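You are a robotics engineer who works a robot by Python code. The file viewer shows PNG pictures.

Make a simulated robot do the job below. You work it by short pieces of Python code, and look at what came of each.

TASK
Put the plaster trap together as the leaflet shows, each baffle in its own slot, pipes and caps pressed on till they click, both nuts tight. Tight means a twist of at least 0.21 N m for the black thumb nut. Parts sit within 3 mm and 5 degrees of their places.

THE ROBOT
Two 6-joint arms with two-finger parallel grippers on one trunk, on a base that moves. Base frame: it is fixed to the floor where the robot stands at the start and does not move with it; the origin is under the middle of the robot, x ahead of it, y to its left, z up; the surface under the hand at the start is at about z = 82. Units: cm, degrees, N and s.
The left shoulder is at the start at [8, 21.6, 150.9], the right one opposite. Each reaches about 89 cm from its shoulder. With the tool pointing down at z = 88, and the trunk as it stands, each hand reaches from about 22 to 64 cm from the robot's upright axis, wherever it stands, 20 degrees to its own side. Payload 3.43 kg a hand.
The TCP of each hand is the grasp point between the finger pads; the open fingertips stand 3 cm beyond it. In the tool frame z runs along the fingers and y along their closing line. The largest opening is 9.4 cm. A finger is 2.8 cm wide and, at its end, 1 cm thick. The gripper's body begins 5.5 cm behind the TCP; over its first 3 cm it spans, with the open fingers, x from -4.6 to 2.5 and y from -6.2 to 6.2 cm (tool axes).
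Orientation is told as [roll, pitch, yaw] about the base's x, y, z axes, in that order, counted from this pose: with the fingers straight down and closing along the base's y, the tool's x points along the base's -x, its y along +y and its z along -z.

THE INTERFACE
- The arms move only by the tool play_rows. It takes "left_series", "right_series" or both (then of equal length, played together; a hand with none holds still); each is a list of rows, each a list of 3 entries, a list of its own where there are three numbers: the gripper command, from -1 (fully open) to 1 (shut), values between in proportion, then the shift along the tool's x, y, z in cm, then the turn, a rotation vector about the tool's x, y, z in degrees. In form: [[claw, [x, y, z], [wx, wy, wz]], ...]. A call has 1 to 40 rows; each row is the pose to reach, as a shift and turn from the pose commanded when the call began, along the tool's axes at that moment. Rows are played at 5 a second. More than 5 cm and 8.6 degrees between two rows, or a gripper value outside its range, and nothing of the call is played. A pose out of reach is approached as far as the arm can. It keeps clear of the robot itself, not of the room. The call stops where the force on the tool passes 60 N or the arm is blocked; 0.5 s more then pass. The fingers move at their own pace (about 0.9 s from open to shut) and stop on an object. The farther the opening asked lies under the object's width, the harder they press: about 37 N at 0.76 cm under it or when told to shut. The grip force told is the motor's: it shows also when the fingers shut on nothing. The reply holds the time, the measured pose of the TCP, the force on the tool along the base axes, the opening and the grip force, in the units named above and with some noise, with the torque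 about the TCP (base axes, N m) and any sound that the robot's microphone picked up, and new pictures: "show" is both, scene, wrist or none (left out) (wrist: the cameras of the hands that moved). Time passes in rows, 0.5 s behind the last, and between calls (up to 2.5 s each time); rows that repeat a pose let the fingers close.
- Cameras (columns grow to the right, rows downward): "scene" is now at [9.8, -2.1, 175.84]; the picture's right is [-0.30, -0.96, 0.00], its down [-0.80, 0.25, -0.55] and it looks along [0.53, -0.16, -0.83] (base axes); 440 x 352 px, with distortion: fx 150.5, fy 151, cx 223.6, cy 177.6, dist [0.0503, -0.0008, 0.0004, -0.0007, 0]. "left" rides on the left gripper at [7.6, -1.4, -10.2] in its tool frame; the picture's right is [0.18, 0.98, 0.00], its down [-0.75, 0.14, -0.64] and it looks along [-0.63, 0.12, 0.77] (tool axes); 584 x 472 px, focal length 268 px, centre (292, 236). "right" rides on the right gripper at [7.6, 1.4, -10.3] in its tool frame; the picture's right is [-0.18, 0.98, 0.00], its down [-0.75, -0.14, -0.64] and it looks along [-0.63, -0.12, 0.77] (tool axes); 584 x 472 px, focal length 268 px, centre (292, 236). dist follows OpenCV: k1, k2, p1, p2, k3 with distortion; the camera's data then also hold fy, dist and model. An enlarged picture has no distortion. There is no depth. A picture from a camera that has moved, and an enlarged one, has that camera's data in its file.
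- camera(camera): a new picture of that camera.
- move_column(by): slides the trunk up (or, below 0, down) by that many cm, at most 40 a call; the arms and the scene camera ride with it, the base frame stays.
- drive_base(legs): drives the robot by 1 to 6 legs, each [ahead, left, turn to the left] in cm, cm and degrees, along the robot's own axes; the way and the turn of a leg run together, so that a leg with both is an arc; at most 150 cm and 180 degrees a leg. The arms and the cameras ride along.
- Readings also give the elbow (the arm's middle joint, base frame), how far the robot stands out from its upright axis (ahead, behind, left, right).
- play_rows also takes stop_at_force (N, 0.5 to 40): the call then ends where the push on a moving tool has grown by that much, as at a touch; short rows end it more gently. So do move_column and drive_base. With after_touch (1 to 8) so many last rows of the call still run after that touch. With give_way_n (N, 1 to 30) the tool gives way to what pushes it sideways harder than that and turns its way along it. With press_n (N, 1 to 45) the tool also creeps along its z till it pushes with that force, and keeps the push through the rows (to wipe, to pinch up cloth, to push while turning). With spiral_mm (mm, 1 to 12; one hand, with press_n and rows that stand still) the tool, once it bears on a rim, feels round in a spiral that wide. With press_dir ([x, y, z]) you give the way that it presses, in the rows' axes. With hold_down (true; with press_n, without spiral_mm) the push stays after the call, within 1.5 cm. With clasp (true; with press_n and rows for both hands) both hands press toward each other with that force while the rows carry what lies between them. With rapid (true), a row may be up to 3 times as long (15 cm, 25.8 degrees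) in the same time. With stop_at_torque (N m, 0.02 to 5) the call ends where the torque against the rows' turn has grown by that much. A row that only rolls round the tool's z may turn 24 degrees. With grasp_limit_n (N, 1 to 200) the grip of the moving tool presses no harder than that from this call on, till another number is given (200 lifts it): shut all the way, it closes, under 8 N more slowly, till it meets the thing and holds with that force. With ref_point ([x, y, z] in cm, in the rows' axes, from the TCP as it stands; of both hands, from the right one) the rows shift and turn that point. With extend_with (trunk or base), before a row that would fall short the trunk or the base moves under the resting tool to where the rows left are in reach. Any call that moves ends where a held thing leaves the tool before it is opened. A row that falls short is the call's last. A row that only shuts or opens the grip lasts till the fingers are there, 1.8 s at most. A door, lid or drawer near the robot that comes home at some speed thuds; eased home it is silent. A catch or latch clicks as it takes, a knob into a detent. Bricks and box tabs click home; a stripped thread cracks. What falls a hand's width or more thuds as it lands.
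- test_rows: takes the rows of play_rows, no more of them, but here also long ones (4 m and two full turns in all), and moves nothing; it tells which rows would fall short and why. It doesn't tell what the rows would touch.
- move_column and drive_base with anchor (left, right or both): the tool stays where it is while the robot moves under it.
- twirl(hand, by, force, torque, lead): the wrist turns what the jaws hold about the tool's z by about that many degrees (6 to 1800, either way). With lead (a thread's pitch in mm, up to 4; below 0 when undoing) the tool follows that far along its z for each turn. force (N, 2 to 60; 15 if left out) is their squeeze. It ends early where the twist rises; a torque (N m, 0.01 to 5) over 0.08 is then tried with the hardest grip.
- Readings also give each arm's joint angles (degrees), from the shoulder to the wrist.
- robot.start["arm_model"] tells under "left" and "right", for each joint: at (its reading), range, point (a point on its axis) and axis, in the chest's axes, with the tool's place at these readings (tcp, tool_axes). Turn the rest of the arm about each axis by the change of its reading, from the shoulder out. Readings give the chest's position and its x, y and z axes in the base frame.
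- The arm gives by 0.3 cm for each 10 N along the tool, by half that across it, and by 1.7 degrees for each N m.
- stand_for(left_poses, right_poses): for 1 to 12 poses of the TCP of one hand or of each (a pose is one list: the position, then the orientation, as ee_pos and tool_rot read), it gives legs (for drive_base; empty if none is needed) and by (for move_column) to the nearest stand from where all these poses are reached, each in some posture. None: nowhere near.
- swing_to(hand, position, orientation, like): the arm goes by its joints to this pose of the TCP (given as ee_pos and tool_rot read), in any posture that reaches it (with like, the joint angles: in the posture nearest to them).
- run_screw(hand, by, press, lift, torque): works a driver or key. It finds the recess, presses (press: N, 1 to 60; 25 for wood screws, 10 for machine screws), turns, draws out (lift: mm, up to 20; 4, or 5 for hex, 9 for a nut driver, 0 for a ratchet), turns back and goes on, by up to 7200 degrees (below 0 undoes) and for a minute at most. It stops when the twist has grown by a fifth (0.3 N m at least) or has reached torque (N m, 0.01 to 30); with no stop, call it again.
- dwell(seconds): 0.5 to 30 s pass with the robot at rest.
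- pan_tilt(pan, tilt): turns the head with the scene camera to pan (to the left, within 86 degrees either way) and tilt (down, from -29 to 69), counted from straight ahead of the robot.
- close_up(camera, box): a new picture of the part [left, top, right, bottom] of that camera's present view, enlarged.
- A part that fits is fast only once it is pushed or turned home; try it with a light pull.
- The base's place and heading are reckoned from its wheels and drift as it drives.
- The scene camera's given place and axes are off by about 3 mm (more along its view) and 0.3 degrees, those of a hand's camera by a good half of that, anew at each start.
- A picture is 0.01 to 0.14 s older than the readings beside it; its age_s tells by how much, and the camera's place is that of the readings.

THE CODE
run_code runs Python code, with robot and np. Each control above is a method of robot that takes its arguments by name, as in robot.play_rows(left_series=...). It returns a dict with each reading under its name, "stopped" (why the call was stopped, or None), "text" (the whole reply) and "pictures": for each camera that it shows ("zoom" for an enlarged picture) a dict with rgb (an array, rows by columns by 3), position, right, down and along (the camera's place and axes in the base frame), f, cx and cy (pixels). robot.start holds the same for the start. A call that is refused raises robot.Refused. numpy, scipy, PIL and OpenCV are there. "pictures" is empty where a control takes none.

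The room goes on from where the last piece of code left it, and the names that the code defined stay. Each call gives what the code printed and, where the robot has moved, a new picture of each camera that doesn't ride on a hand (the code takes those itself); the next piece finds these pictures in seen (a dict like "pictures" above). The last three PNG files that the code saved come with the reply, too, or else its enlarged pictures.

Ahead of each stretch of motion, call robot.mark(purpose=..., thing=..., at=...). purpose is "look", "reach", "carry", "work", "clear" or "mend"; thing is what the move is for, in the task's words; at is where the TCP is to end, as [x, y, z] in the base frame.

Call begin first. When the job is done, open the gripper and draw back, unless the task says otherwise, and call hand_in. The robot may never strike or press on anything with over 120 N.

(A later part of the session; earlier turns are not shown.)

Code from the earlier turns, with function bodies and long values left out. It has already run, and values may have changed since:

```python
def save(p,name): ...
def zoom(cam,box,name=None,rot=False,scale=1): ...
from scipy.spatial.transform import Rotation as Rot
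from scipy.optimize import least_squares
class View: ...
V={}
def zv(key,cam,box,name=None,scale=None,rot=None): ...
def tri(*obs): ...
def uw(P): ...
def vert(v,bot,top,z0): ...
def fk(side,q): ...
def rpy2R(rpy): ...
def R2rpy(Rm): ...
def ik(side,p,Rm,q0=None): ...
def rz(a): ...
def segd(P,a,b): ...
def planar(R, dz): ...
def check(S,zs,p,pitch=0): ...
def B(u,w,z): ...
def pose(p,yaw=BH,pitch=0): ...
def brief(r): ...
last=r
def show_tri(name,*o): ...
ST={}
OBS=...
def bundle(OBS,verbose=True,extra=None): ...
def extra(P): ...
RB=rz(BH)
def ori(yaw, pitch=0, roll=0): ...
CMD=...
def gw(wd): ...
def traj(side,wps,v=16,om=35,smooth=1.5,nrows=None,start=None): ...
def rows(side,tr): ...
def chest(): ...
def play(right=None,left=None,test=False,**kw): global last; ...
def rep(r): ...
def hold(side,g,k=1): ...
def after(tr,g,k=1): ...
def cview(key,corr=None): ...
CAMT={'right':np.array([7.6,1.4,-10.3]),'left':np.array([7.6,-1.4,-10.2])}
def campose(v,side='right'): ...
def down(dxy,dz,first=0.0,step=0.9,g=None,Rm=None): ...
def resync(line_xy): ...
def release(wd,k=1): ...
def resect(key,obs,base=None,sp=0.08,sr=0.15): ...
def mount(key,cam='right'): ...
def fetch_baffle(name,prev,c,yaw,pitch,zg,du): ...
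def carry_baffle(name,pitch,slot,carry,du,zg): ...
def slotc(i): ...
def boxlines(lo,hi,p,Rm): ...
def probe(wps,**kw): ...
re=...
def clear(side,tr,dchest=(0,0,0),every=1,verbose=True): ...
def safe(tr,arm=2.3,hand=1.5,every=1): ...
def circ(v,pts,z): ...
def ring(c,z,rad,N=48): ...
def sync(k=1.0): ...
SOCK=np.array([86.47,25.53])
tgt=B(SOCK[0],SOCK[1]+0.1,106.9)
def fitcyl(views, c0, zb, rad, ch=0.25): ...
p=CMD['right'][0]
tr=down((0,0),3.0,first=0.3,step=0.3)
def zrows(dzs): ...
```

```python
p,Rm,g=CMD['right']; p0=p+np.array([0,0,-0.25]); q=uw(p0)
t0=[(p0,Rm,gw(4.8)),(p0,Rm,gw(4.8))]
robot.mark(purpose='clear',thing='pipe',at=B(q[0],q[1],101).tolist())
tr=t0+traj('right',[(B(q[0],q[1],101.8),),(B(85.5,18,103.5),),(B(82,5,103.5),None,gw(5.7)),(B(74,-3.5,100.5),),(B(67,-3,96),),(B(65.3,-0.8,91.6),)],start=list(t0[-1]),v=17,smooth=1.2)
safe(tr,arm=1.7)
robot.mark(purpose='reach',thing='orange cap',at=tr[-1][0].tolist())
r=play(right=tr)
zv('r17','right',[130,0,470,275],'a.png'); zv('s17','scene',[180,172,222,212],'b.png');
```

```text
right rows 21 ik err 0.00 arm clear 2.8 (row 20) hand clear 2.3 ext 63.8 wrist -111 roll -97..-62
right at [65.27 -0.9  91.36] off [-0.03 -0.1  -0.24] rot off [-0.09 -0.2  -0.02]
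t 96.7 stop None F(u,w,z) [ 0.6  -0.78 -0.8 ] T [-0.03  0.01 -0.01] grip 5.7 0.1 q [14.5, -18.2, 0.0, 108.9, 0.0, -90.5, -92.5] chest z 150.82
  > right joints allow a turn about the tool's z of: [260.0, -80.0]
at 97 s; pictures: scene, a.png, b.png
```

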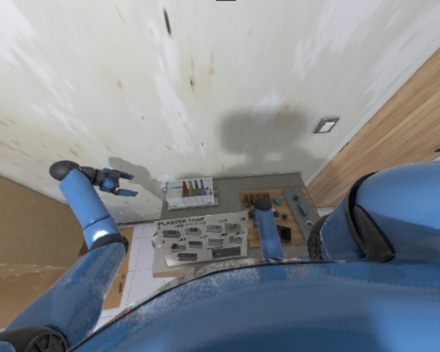

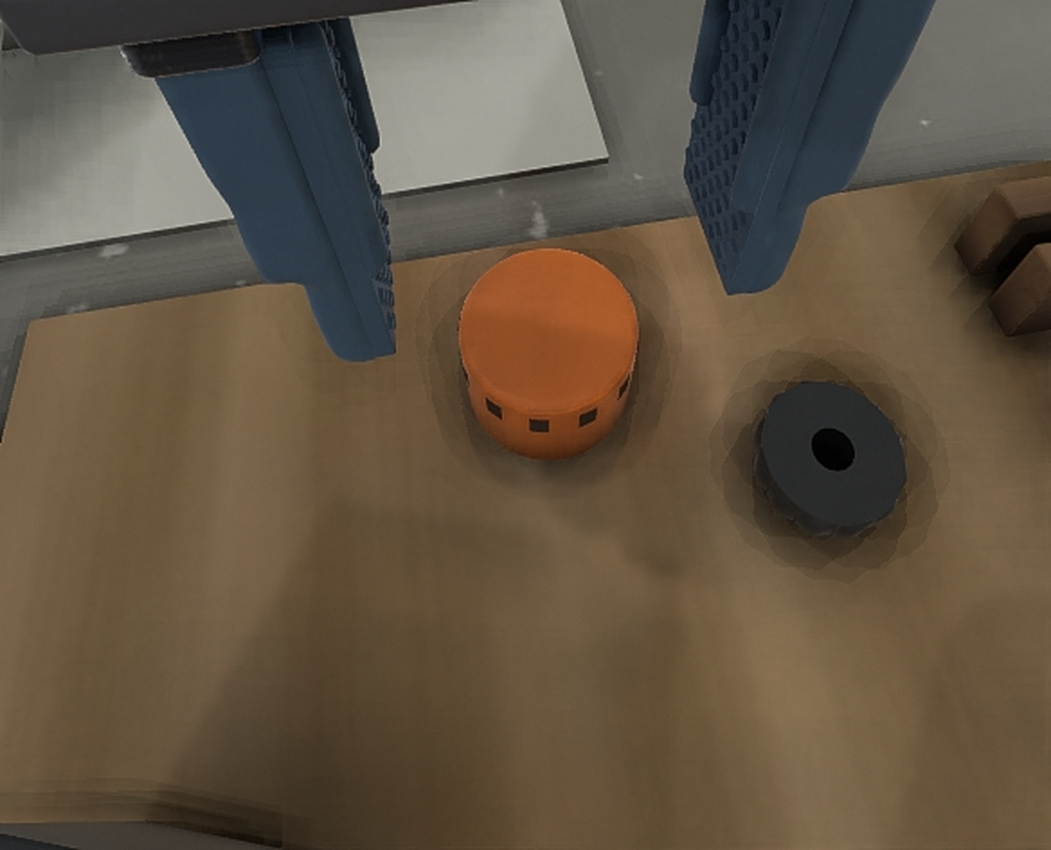

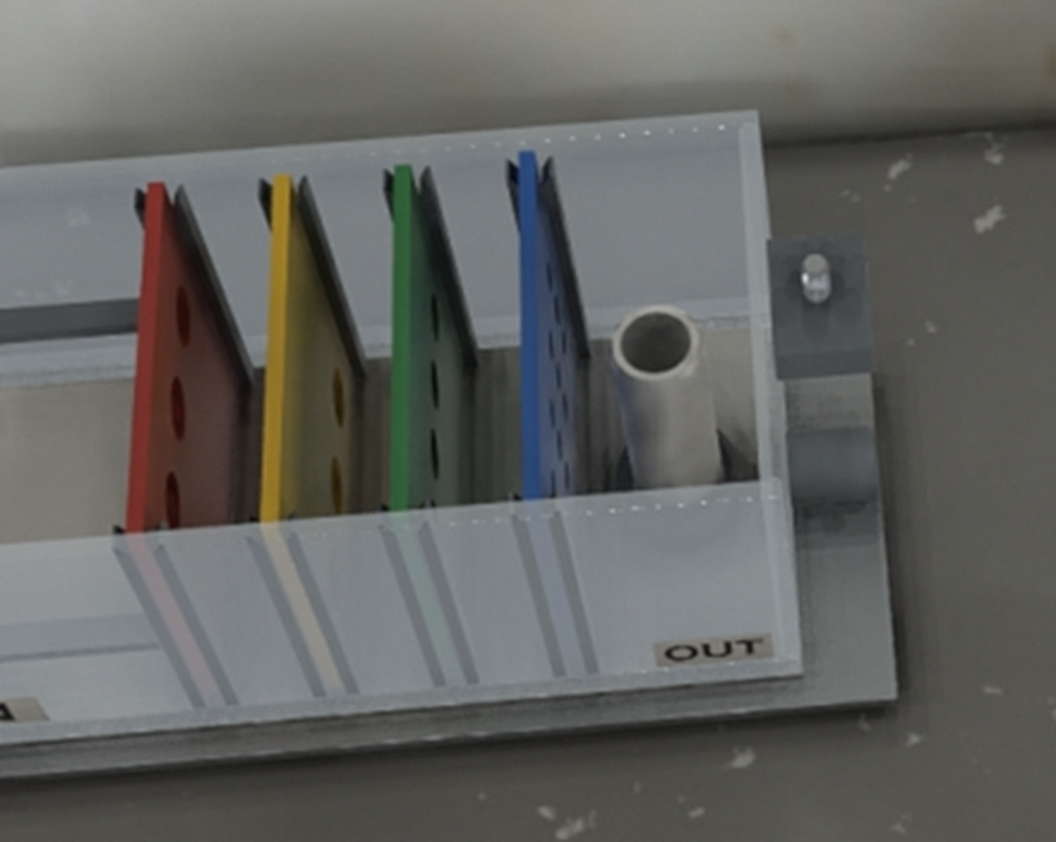

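```python
ST['r17']=('right','r17',1); ST['r14']=('right','r14',1)
OBS['orange']+=[('r17',548,326),('r14',958,301)]; OBS['nutL'].append(('r17',833,449)); OBS['boardNL']+=[('r17',29,321)]
PT,X,CORR=bundle(OBS,extra=extra,verbose=False); LREF=cview('l2a'); print(X[:18].reshape(3,6))
for k in ('orange','nutL','boardNL','sock'): print(k,uw(PT[k]))
vm=mount('r17'); zc=uw(PT['orange'])[2]
cc,rad,e=circ(vm,[(459,333),(638,330),(548,249),(548,413),(484,273),(612,272),(484,389),(613,388)],zc-0.08); print(cc,rad,e)
print('nut',circ(vm,[(761,440),(905,462),(815,381),(850,527),(778,395),(880,408),(890,508),(782,495)],uw(PT['nutL'])[2]))
sync()
robot.mark(purpose='reach',thing='orange cap',at=B(cc[0],cc[1],86.7).tolist())
tr=after(traj('right',[(B(cc[0],cc[1],86.7),None,gw(5.3))],v=8),1.0,2); safe(tr,arm=1.6,hand=1.5)
r=play(right=tr); zv('r18','right',[130,0,470,275],'a.png')
assert 2*rad-0.4<r['right_gripper_width']<2*rad+0.15 and np.linalg.norm(r['right_ft_force'])<12
tgt=B(86.42,25.5,99.2)
tr=traj('right',[(B(cc[0],cc[1]-0.2,90.5),),(B(67,-3,96),),(B(74,-3.5,100.5),),(B(82,5,103.5),),(B(86,17,103.3),),(B(86.42,25.5,102.5),),(tgt,)],v=16,smooth=1.0)
safe(tr,arm=1.6)
robot.mark(purpose='carry',thing='orange cap',at=tgt.tolist())
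r=play(right=tr)
zv('r19','right',[200,40,400,202],'b.png'); zv('l19','left',[185,135,315,240],'c.png');
```

```text
[[ 0.08  0.03  0.39  0.3   0.35  0.04]
 [-0.09  0.01 -0.01 -0.19  0.12 -0.  ]
 [-0.04  0.04 -0.17 -0.1   0.02  0.08]]
orange [65.34 -0.78 85.78]
nutL [70.68 -3.89 84.63]
boardNL [52.82  2.59 82.97]
sock [86.49 25.47 84.85]
[65.28 -0.92] 1.8829218494551776 0.02311768384965074
nut (array([70.64, -4.02]), np.float64(1.450621446195339), np.float64(0.023937561084075742))
right rows 7 ik err 0.00 arm clear 2.0 (row 4) hand clear 2.4 ext 49.9 wrist -90 roll -93..-93
right at [65.45 -0.82 86.89] off [0.17 0.1  0.19] rot off [-0.1  -0.   -0.02]
t 99.6 stop None F(u,w,z) [ 0.58 -0.27  1.  ] T [-0.01  0.03  0.01] grip 0.0 25.5 q [14.3, -16.6, 0.0, 99.4, 0.0, -82.8, -92.3] chest z 150.82
  > left_mean force: [0.37, -0.21, 0.19]
  > right_mean force: [-0.03, -0.26, -0.15]
  > right joints allow a turn about the tool's z of: [260.0, -80.0]
Traceback (most recent call last):
  File "code50", line 12, in <module>
    assert 2*rad-0.4<r['right_gripper_width']<2*rad+0.15 and np.linalg.norm(r['right_ft_force'])<12
           ^^^^^^^^^^^^^^^^^^^^^^^^^^^^^^^^^^^^^^^^^^^^^^^^^^^^^^^^^^^^^^^^^^^^^^^^^^^^^^^^^^^^^^^^
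AssertionError
at 100 s; pictures: scene, a.png
```

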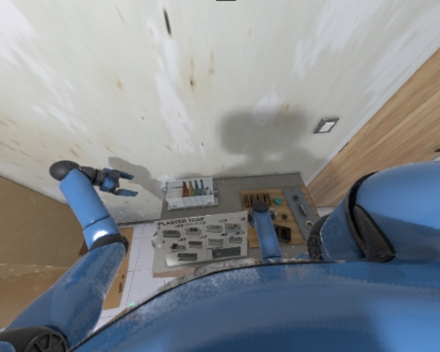

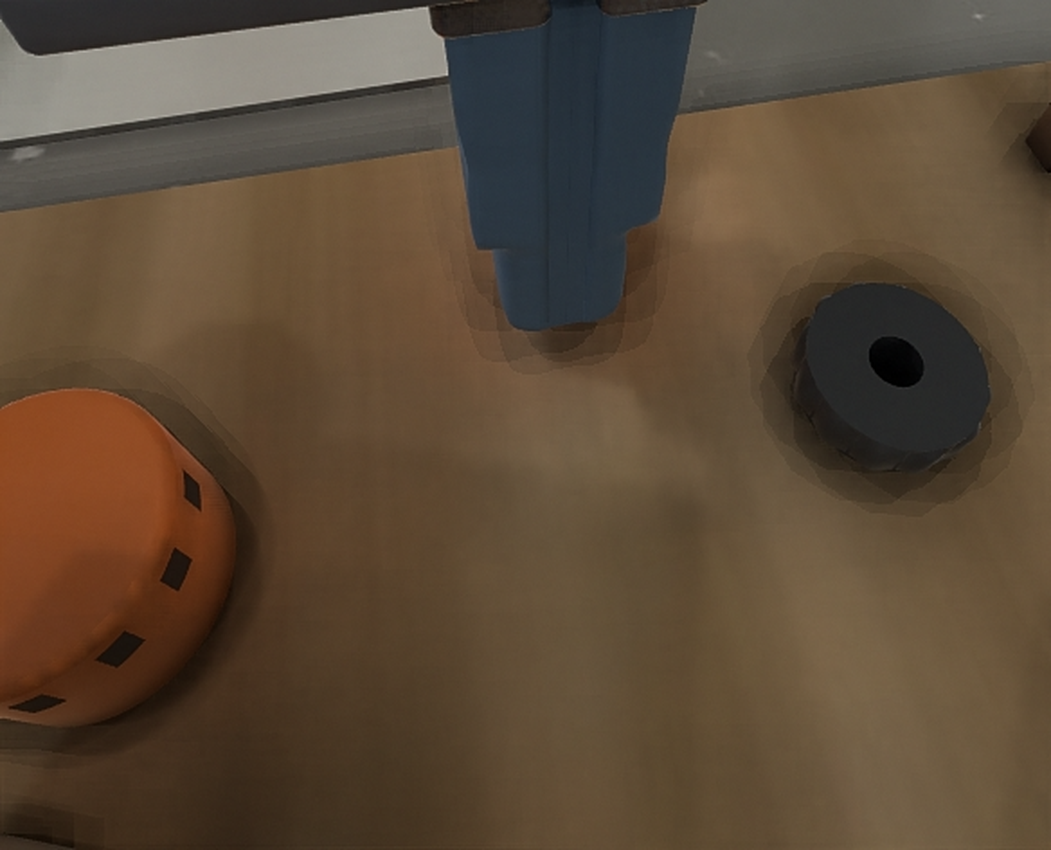

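```python
zv('r18a','right',[0,0,584,472],'a.png'); zv('r18b','right',[380,0,584,165],'b.png'); zv('l18','left',[20,120,140,217],'c.png'); print(last['text'])
```

```text
clock: 99.6
left_ee_pos: [91.32, 39.99, 113.41]
left_tool_rot: [-0.1, -32.2, -80.0]
left_ft_force: [0.5, 0.4, 0.6]
left_mean force: [0.37, -0.21, 0.19]
left_wrist_torque: [0.0, 0.0, 0.0]
left_gripper_width: 9.4
left_gripper_force: 0.0
left_joint angles: [20.3, 31.1, 0.0, 81.8, 35.2, -114.6, -85.4]
left_elbow: [60.64, 40.48, 121.64]
right_ee_pos: [63.34, -16.5, 86.89]
right_tool_rot: [0.0, 0.1, 77.7]
right_ft_force: [0.5, -0.4, 1.0]
right_mean force: [-0.03, -0.26, -0.15]
right_wrist_torque: [0.0, 0.03, 0.01]
right_gripper_width: 0.0
right_gripper_force: 25.5
right_joint angles: [14.3, -16.6, 0.0, 99.4, 0.0, -82.8, -92.3]
right_elbow: [33.47, -8.53, 115.11]
right joints allow a turn about the tool's z of: [260.0, -80.0]
trunk travel left (down, up): [-84.0, 0.0]
robot x, y, heading: [32.07, 11.24, -0.2]
stands out: [65.6, 38.5, 45.5, 37.6]
chest position: [32.01, 11.33, 150.82]
chest axes: [[1.0, -0.0051, -0.0002], [0.0051, 1.0, 0.0], [0.0002, 0.0, 1.0]]
head pan, tilt: [-17.2, 56.4]
at 100 s; pictures: a.png, b.png, c.png
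```

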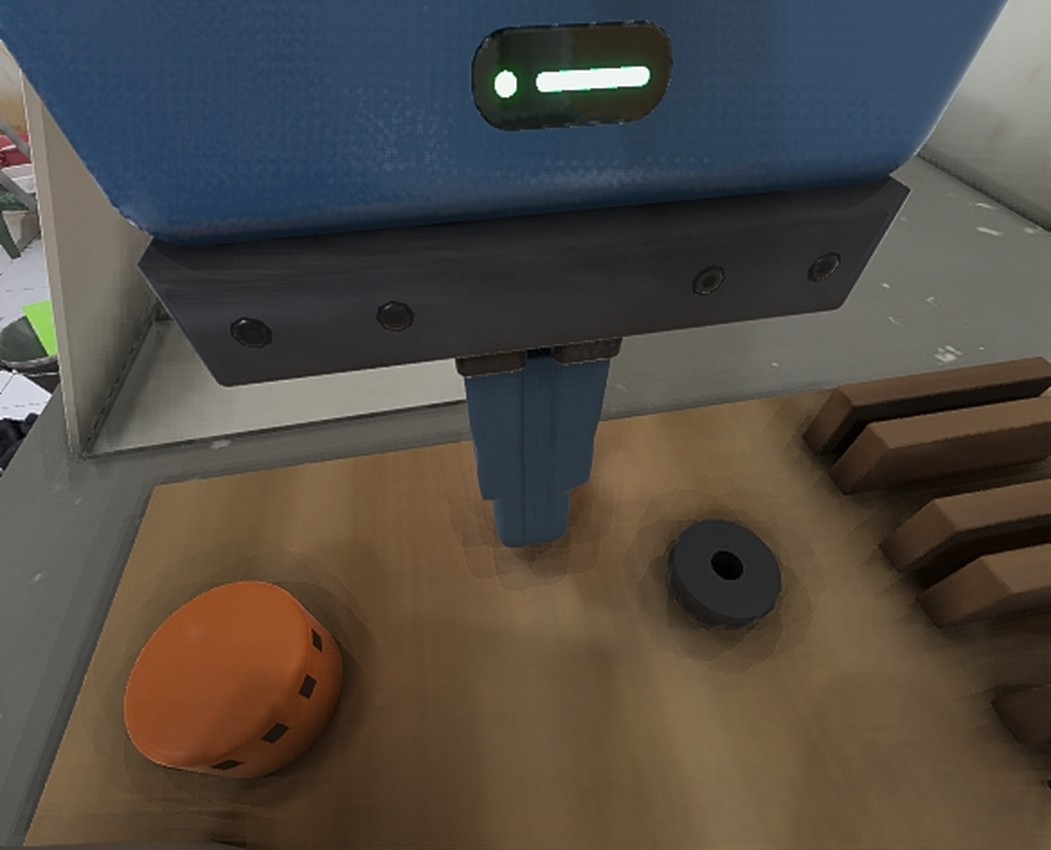

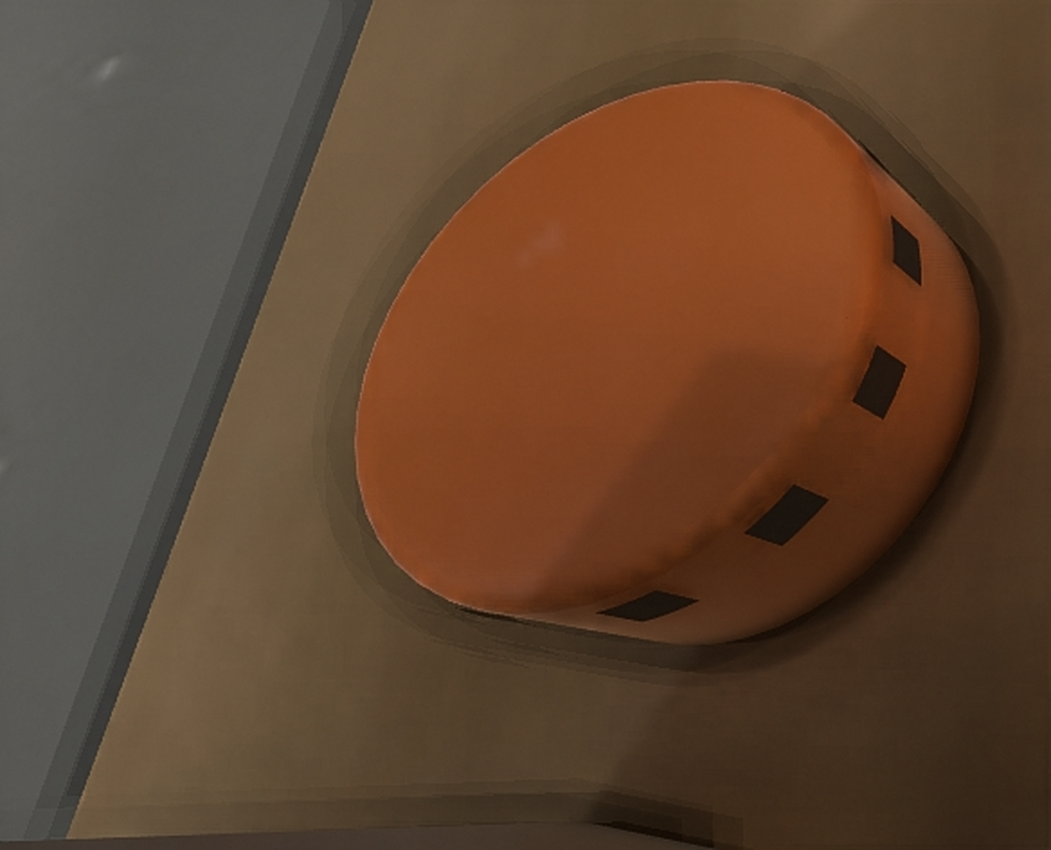

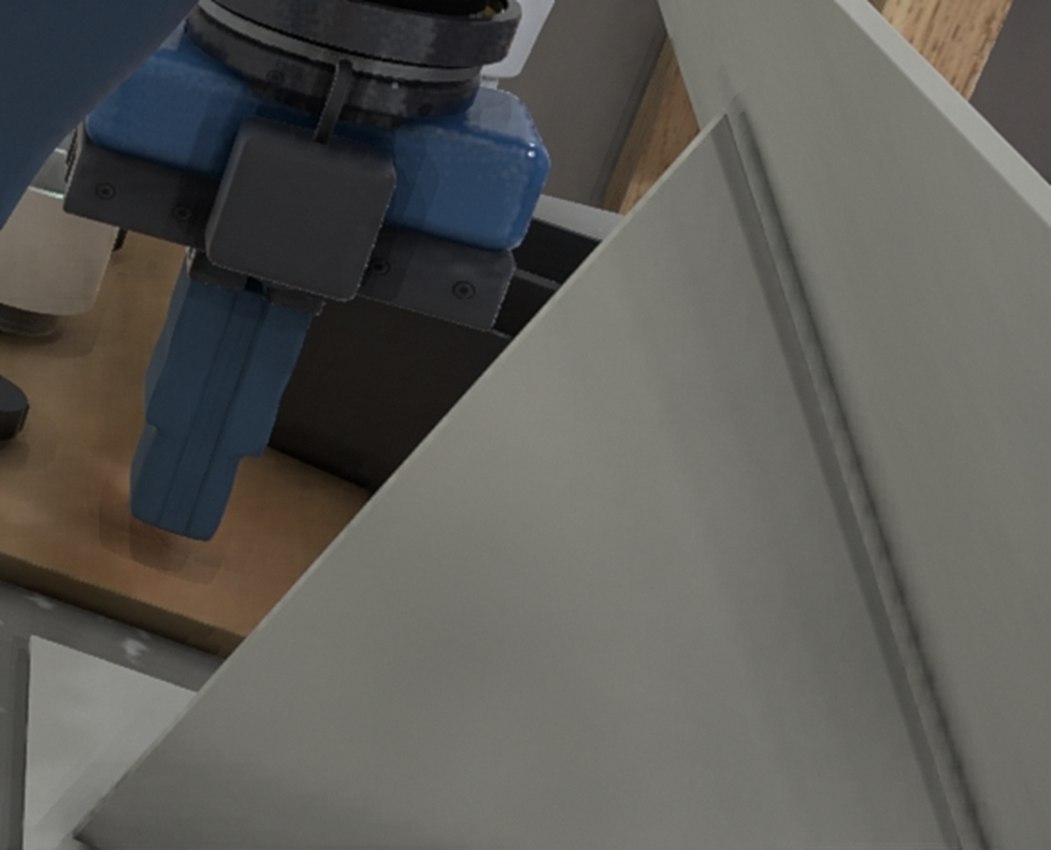

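```python
vm=mount('r18b')
cc,rad,e=circ(vm,[(356,430),(385,320),(470,200),(590,112),(720,80),(810,108),(400,565),(460,603)],85.7); print(cc,rad,e)
print('bottom',circ(vm,[(979,330),(960,450),(900,550),(800,622),(700,644),(960,245)],82.95))
print('nut',uw(mount('r18').atz(896,361,84.63)))
CAP=cc
def probe2(wps,**kw):
    tr=traj('right',wps,**kw); return robot.test_rows(right_series=rows('right',tr))['text'],tr
for du_,dw_ in ((5,0),(6,0),(7,0),(6.8,1.7),(6,-1.5),(8,0)):
    o=B(du_,dw_,0)
    for nm,w in {'cap':[(B(66,-4,92),),(B(CAP[0],CAP[1]-0.5,92)+o,),(B(CAP[0],CAP[1]-0.5,86.5)+o,)],
                 'basket':[(B(66,-4,97),),(B(58.3,-14.7,96)+o,ori(-18)),(B(58.3,-14.7,89.3)+o,)]}.items():
        txt,tr=probe2(w,smooth=0,v=14,om=45); m=re.search(r'row (\d+)',txt)
        print(du_,dw_,nm,txt[:130] if m else 'ok',uw(tr[int(m.group(1))-1][0]-o) if m else '')
```

```text
[57.91 -4.79] 1.878561322757928 0.010160065049231282
bottom (array([57.96, -4.82]), np.float64(1.8846357376453293), np.float64(0.04580118045055026))
nut [70.6  -4.02 84.63]
5 0 cap ok 
5 0 basket right hand would fall short: row 12, 13, 14, 15, 16, 17, 18, 19, 20, 21 (row 12: the arm would meet the robot's body; short by 0.5 [59.49 -9.99 96.44]
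6 0 cap ok 
6 0 basket ok 
7 0 cap ok 
7 0 basket ok 
6.8 1.7 cap ok 
6.8 1.7 basket ok 
6 -1.5 cap ok 
6 -1.5 basket ok 
8 0 cap ok 
8 0 basket ok
at 100 s; pictures: scene
```

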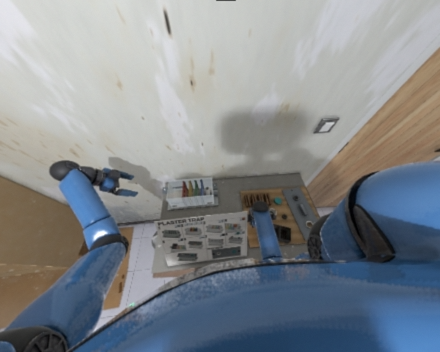

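```python
robot.mark(purpose='mend',thing='orange cap',at=B(57.9,-4.8,92.6).tolist())
tr=traj('right',[(B(65.2,-1.5,89.5),None,gw(2.5)),(B(64.4,-5.8,92.7),None,gw(5.8))],v=10,smooth=0.8); safe(tr,arm=1.6)
r=play(right=tr)
def drive(du,dw):
    global last
    x0,y0,h0=last['robot x, y, heading']; d=rz(-h0)@B(du,dw,0)
    r=robot.drive_base(legs=[[float(d[0]),float(d[1]),0]]); last=r
    x1,y1,h1=r['robot x, y, heading']; print('moved',uw(np.array([x1-x0,y1-y0,0])),'turn',h1-h0)
    for s in CMD:
        Rd=rz(h1-h0); p=Rd@(CMD[s][0]-[x0,y0,0])+[x1,y1,0]; CMD[s][0]=p; CMD[s][1]=Rd@CMD[s][1]
        print(s,uw(np.array(r[s+'_ee_pos'])),'off',uw(np.array(r[s+'_ee_pos'])-p),np.degrees(RB.T@Rot.from_matrix(rpy2R(r[s+'_tool_rot'])@CMD[s][1].T).as_rotvec()))
    rep(r); return r
r=drive(-6.5,1.0)
zv('r20','right',[130,0,470,275],'a.png'); zv('l20','left',[190,70,400,240],'b.png');
```

```text
right rows 7 ik err 0.00 arm clear 2.1 (row 0) hand clear 2.5 ext 49.5 wrist -93 roll -105..-93
right at [64.61 -5.71 92.69] off [ 0.21  0.09 -0.01] rot off [-0.    0.1  -0.12]
t 101.3 stop None F(u,w,z) [-0.54 -0.75  0.4 ] T [0.03 0.04 0.  ] grip 5.86 0.1 q [26.1, -18.3, 0.0, 111.2, 0.1, -92.9, -104.1] chest z 150.82
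  > right joints allow a turn about the tool's z of: [270.0, -60.0]
moved [-6.61  1.02  0.  ] turn 0.0
right [57.74 -4.47 92.86] off [-0.05  0.31  0.16] [-0.1  -0.   -0.02]
left [ 72.07  61.83 113.55] off [-0.42  0.06  0.17] [-0.21 -0.28 -0.11]
t 102.9 stop None F(u,w,z) [ 0.78 -0.22  0.2 ] T [-0.02 -0.06  0.  ] grip 5.86 0.0 q [26.0, -18.4, 0.0, 111.1, 0.0, -92.9, -103.9] chest z 150.9
at 103 s; pictures: scene, a.png, b.png
```

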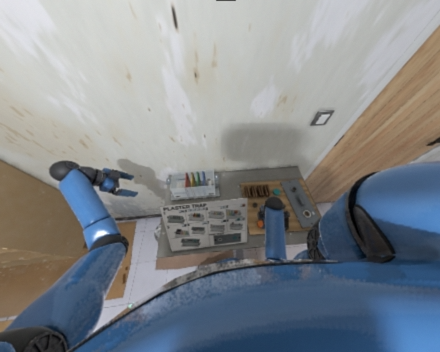

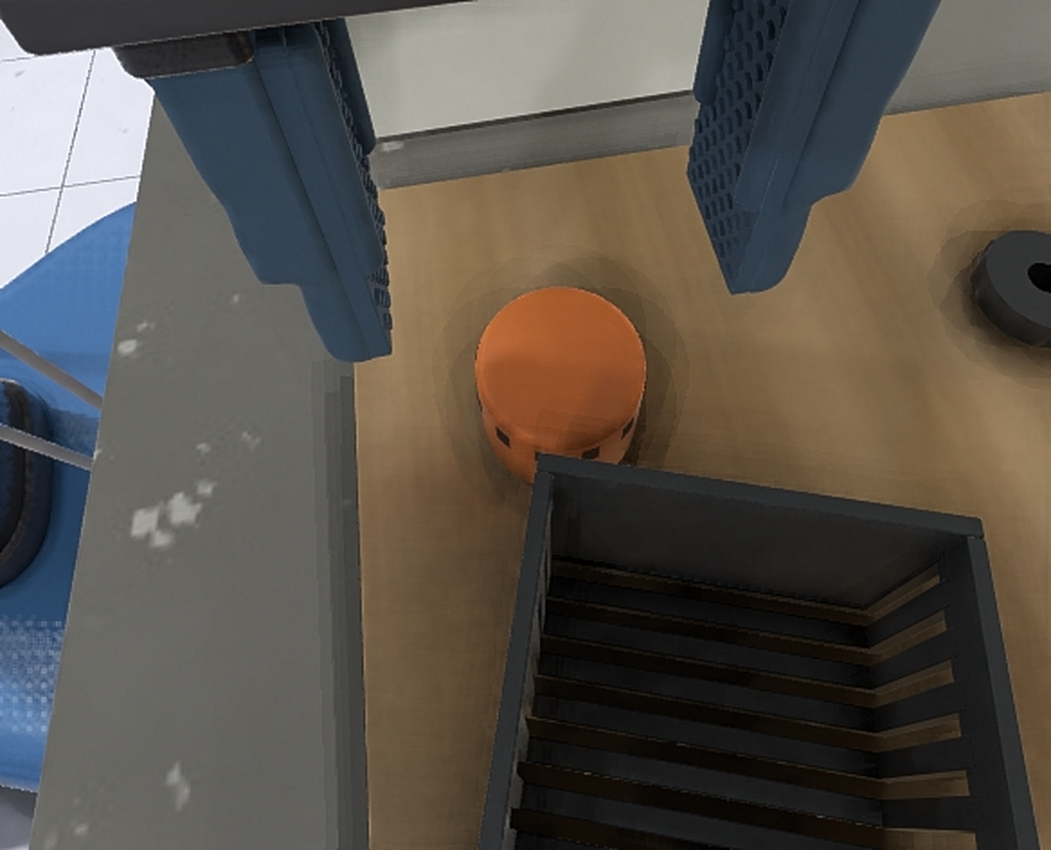

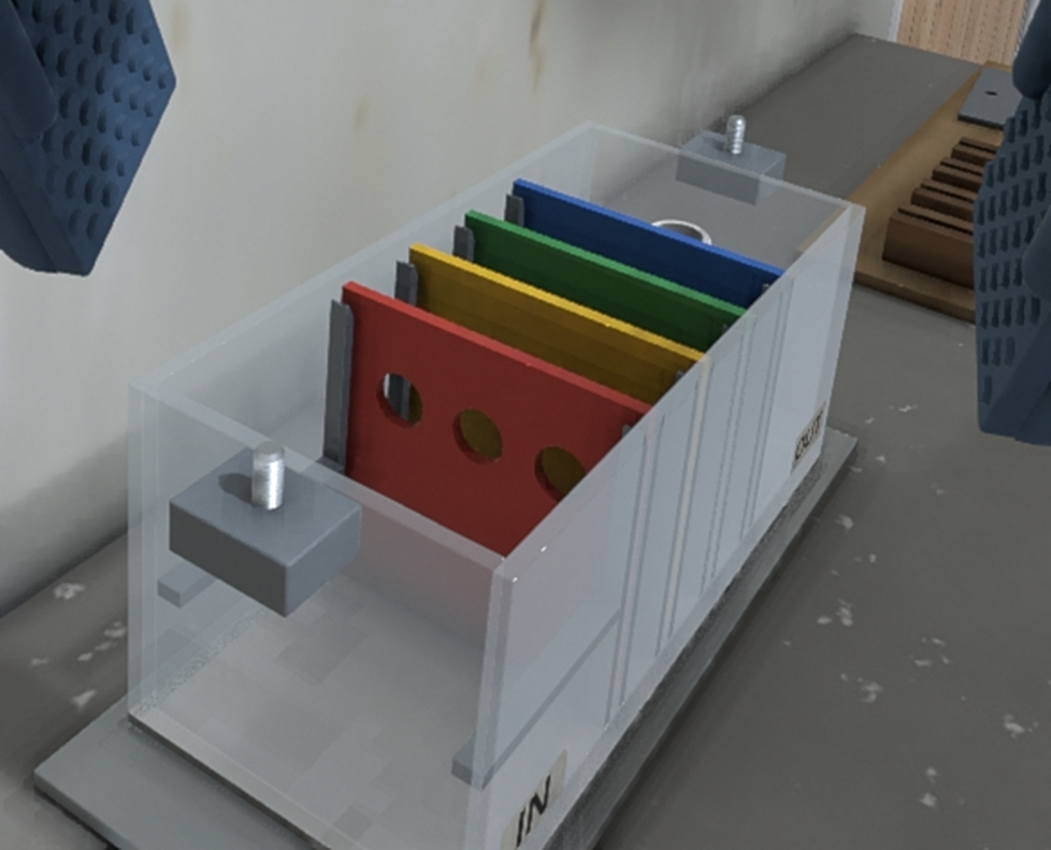

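```python
vm=mount('r20')
cc,rad,e=circ(vm,[(476,368),(645,366),(560,287),(500,310),(620,309),(560,448),(497,422),(625,421)],85.7); print(cc,rad,e)
print('basket',uw(vm.atz(537,453,89.0)),uw(vm.atz(982,519,89.0)))
sync(); print(uw(CMD['right'][0]))
robot.mark(purpose='mend',thing='orange cap',at=B(cc[0],cc[1],86.45).tolist())
tr=traj('right',[(B(cc[0],cc[1],90),None,gw(5.2)),(B(cc[0],cc[1],86.45),None,gw(4.7))],v=8,smooth=0.5); safe(tr)
r=play(right=tr); zv('r21','right',[130,0,470,275],'a.png')
```

```text
[57.85 -4.79] 1.8772490627112803 0.019703763531734753
basket [56.93 -7.73 89.  ] [63.78 -9.86 89.  ]
[57.66 -4.54 92.79]
right rows 6 ik err 0.00 arm clear 6.8 (row 5) hand clear 5.1 ext 50.3 wrist -92 roll -105..-104
right at [58.37 -4.81 86.39] off [ 0.52 -0.01 -0.06] rot off [ 0.1   0.1  -0.12]
t 105.0 stop None F(u,w,z) [-0.27  0.24 -0.7 ] T [-0.02 -0.   -0.02] grip 4.76 0.1 q [26.3, -16.3, 0.0, 98.1, 0.0, -82.0, -104.2] chest z 150.88
  > right joints allow a turn about the tool's z of: [270.0, -60.0]
at 105 s; pictures: scene, a.png
```

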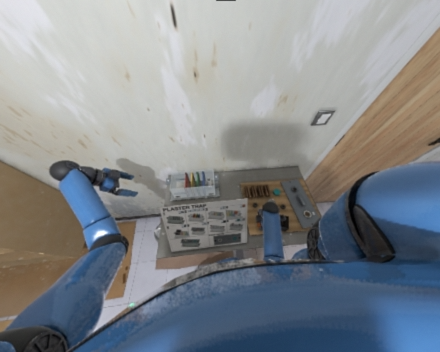

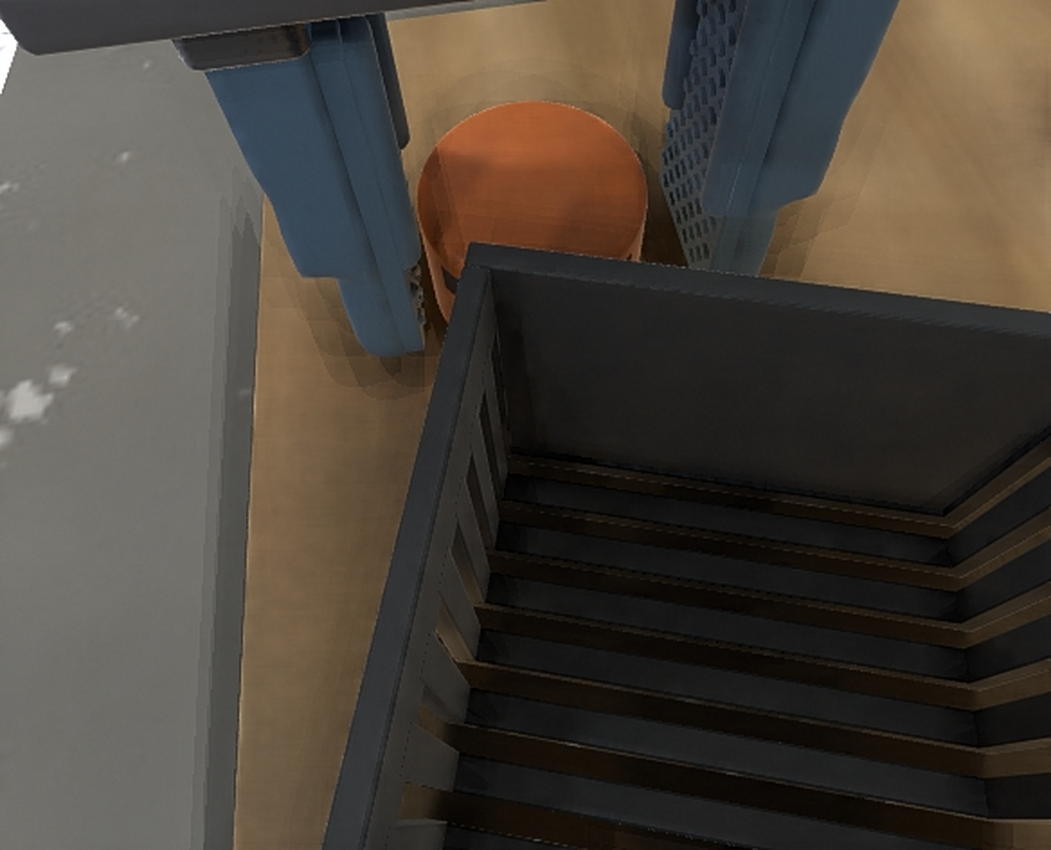

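```python
vm=mount('r21'); cc,rad,e=circ(vm,[(418,200),(647,195),(533,101),(450,130),(615,130),(640,235)],85.7); print(cc,rad,e,uw(V['r21'].pos-CMD['right'][1]@CAMT['right']))
p,Rm,g=CMD['right']; p1=p+B(-0.5,0,0)
r=play(right=[(p1,Rm,g),(p1,Rm,g),(p1,Rm,1.0),(p1,Rm,1.0)],grasp_limit_n=7); zv('r22','right',[130,0,470,275],'a.png')
```

```text
[58.03 -4.72] 1.8873072623155975 0.03225687798484067 [58.26 -4.82 86.29]
right at [58.01 -4.79 86.37] off [ 0.15  0.02 -0.02] rot off [0.09 0.3  0.18]
t 107.4 stop None F(u,w,z) [ 0.39 -0.32 -0.7 ] T [0.   0.02 0.01] grip 3.72 7.2 q [26.6, -16.8, 0.0, 98.4, 0.0, -81.9, -104.5] chest z 150.88
  > left_mean force: [-0.04, 0.13, -0.03]
  > right_mean force: [-0.38, 0.1, -0.03]
  > right joints allow a turn about the tool's z of: [270.0, -60.0]
at 107 s; pictures: scene, a.png
```

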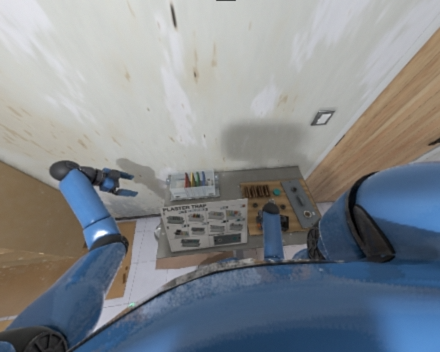

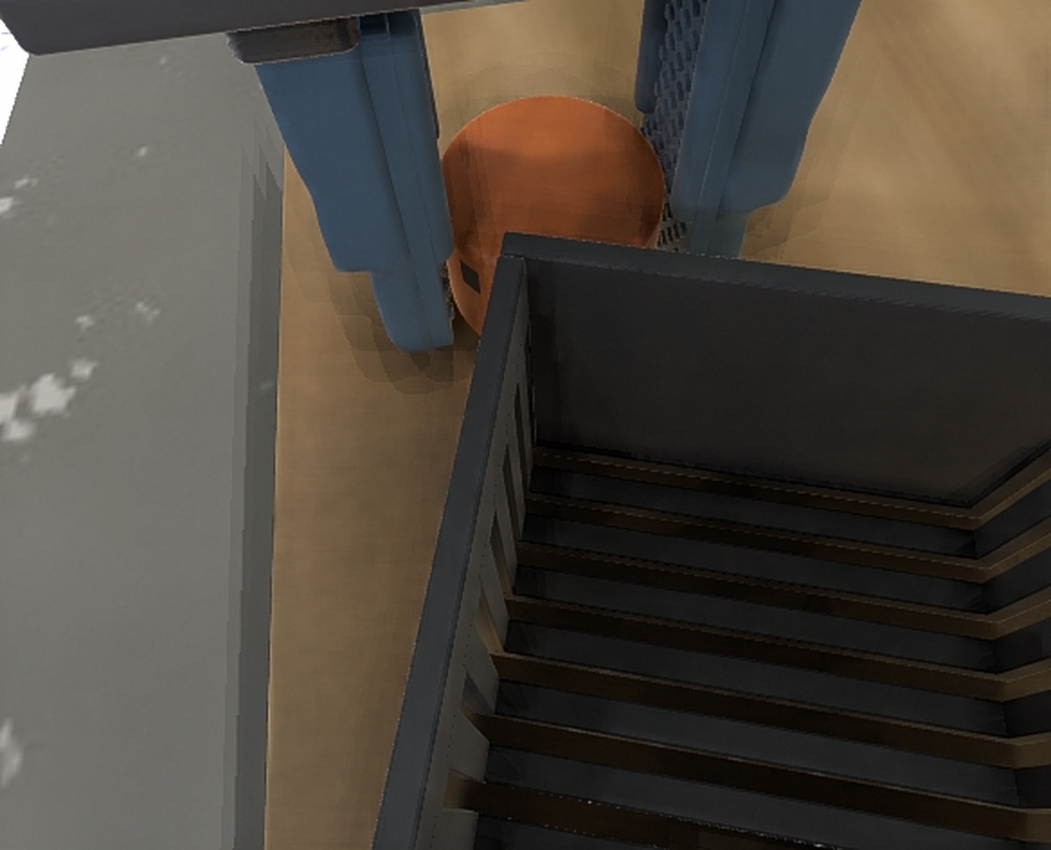

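```python
sync(0.5); q=uw(CMD['right'][0])
tgt=B(86.42,25.55,101.3)
tr=traj('right',[(B(q[0],q[1],93.5),),(B(63,-4.5,97),),(B(73,-3.5,101),),(B(82,5,103.5),),(B(86,17,103.3),),(B(86.42,24.5,102.6),),(tgt,)],v=16,smooth=1.0)
safe(tr); clear('right',[(B(86.42,25.5,z),CMD['right'][1],1) for z in (97.8,94.2)],dchest=(0,0,-3.5))
robot.mark(purpose='carry',thing='orange cap',at=(tgt-[0,0,3.5]).tolist())
r=play(right=tr); assert r['right_gripper_width']>3.5
def column(by):
    global last
    r=robot.move_column(by=by); last=r
    for s in CMD:
        CMD[s][0]=CMD[s][0]+[0,0,by]; print(s,uw(np.array(r[s+'_ee_pos'])),'off',uw(np.array(r[s+'_ee_pos'])-CMD[s][0]))
    rep(r); return r
zv('r23','right',[200,20,400,182],'a.png')
r=column(-3.5)
zv('r24','right',[200,40,400,202],'b.png'); zv('l24','left',[205,150,335,255],'c.png');
```

```text
right rows 21 ik err 0.00 arm clear 5.3 (row 13) hand clear 5.0 ext 64.5 wrist -108 roll -105..-66
right rows 2 ik err 0.00 arm clear 5.0 (row 1) hand clear 17.9 ext 66.2 wrist -91 roll -66..-66
right at [ 86.34  25.47 101.28] off [-0.08 -0.08 -0.02] rot off [ 0.1   0.1  -0.12]
t 112.1 stop None F(u,w,z) [-0.03 -0.32  1.1 ] T [ 0.01 -0.04  0.01] grip 3.72 7.9 q [-12.1, 38.6, 0.0, 52.4, 0.2, -91.1, -65.8] chest z 150.88
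  > right joints allow a turn about the tool's z of: [230.0, -100.0]
right [86.2  25.38 97.59] off [-0.22 -0.17 -0.21]
left [ 72.61  61.79 109.91] off [0.12 0.02 0.03]
t 113.2 stop None F(u,w,z) [ 1.38 -1.    0.2 ] T [0.03 0.05 0.  ] grip 3.72 7.2 q [-12.2, 38.6, 0.0, 52.4, 0.2, -91.2, -65.8] chest z 147.39
at 113 s; pictures: scene, a.png, b.png, c.png
```

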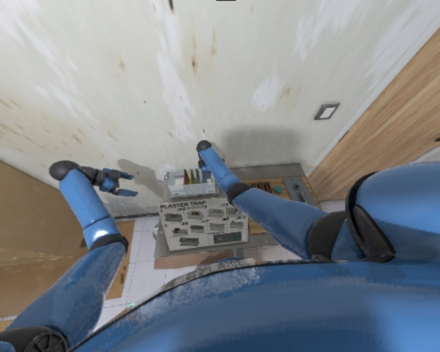

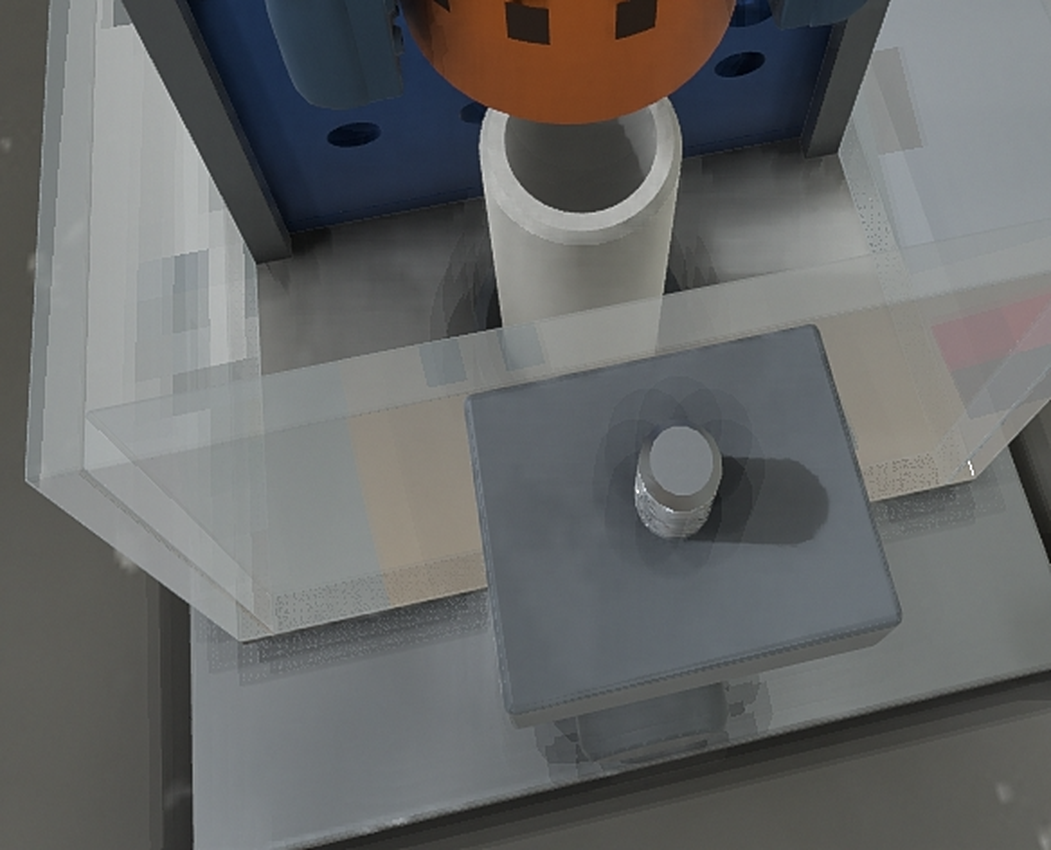

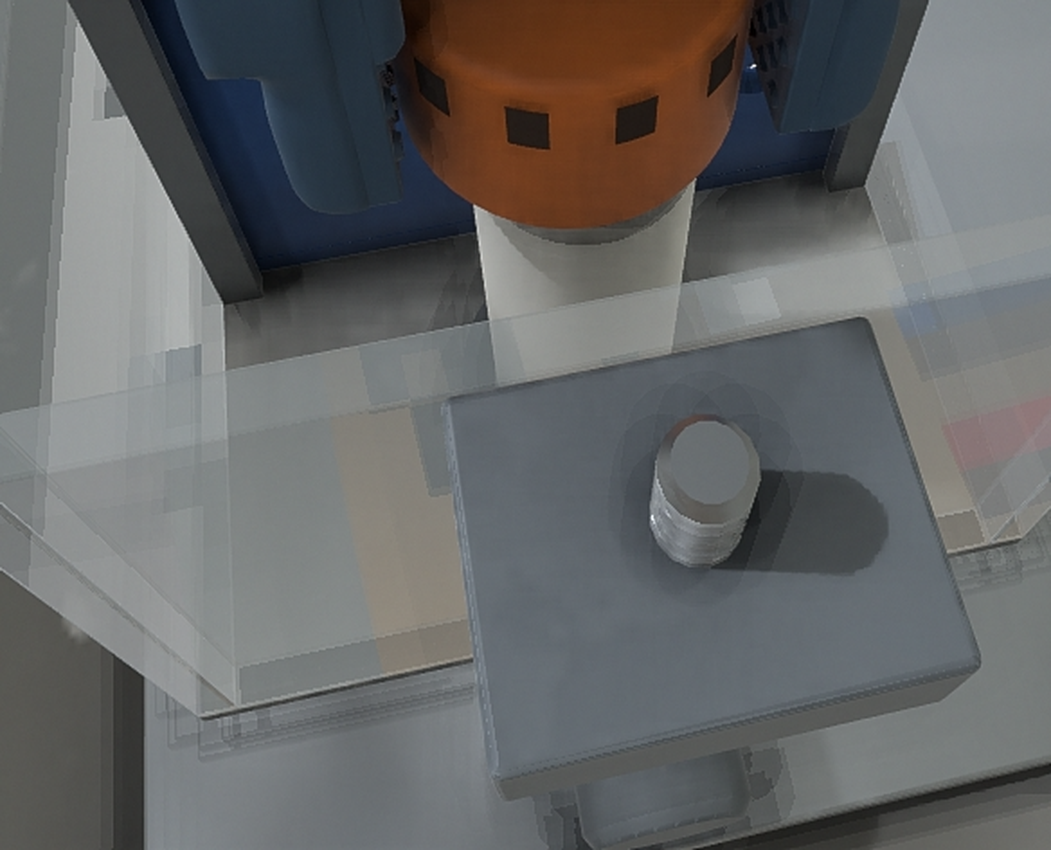

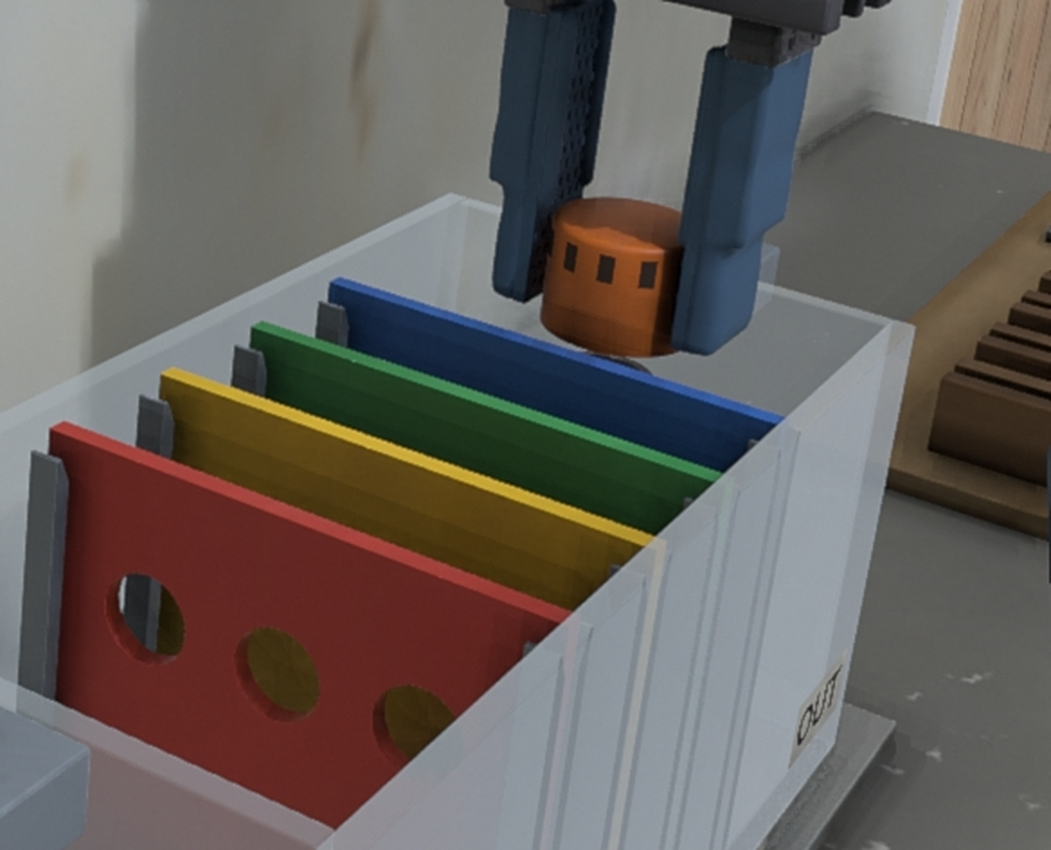

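```python
def circ3(v,pts,rad,z0,c0=None,wz=0.0):
    f=lambda x: np.r_[[np.linalg.norm(uw(v.atz(u,w,x[2]))[:2]-x[:2])-rad for u,w in pts],(x[2]-z0)*wz]
    c=circ(v,pts,z0)[0] if c0 is None else c0
    s=least_squares(f,[c[0],c[1],z0]); return s.x,np.abs(s.fun).max()
v23=resect('r23',{'studO':(682,460),'blkO_F':(900,621),'NR':(25,480)},mount('r23'),sp=0.2)
v24=resect('r24',{'studO':(713,463),'blkO_F':(979,664)},mount('r24'),sp=0.2)
print('pipe top inner',circ3(v23,[(505,140),(515,180),(545,204),(582,213),(625,200),(650,170),(657,135)],1.05,93.15,wz=0.05))
print('pipe chamfer',circ3(v23,[(479,150),(490,200),(530,232),(582,245),(635,230),(672,190),(683,145)],1.4,92.95,wz=0.05))
print('cap23',circ3(v23,[(415,40),(460,88),(520,117),(570,124),(640,111),(700,70),(730,15)],1.88,97.8,wz=0.1))
xp=fitcyl([(v24,[(476,215),(485,305),(695,190),(683,280)],[(585,244),(540,236),(630,235)])],SOCK,92.7,1.4)
xc,e=circ3(v24,[(420,152),(460,196),(520,222),(575,229),(640,216),(700,172),(730,120)],1.88,94.2,wz=0.1); print('cap24',xc,e)
vl=resect('l24',{'fr0':(32,451),'fr2':(139,395),'fr4':(236,345),'fr6':(320,301),'FR':(452,193),'NR':(914,325)},mount('l24','left'),sp=0.2)
vl.show('b.png',lines=[ring(xc,xc[2],1.88),ring(xp,93.15,1.25)]); v24.show('a.png',lines=[ring(xc,xc[2],1.88),ring(xp,xp[2]+.25,1.4)])
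```

```text
r23 resect [ 0.07 -0.11 -0.14  0.    0.02 -0.15] max px 0.8
r24 resect [-0.02 -0.1   0.05 -0.02  0.04 -0.06] max px 1.0
pipe top inner (array([86.51, 25.44, 93.01]), np.float64(0.018327074692500167))
pipe chamfer (array([86.48, 25.36, 93.06]), np.float64(0.03906492247842408))
cap23 (array([86.37, 25.44, 97.75]), np.float64(0.015486184770711509))
cyl [86.48 25.42 92.72  1.41] 0.019190212286047226
cap24 [86.32 25.51 94.27] 0.014772025475397133
l24 resect [ 0.1  -0.14 -0.02  0.11 -0.12  0.1 ] max px 1.8
at 113 s; pictures: b.png, a.png
```

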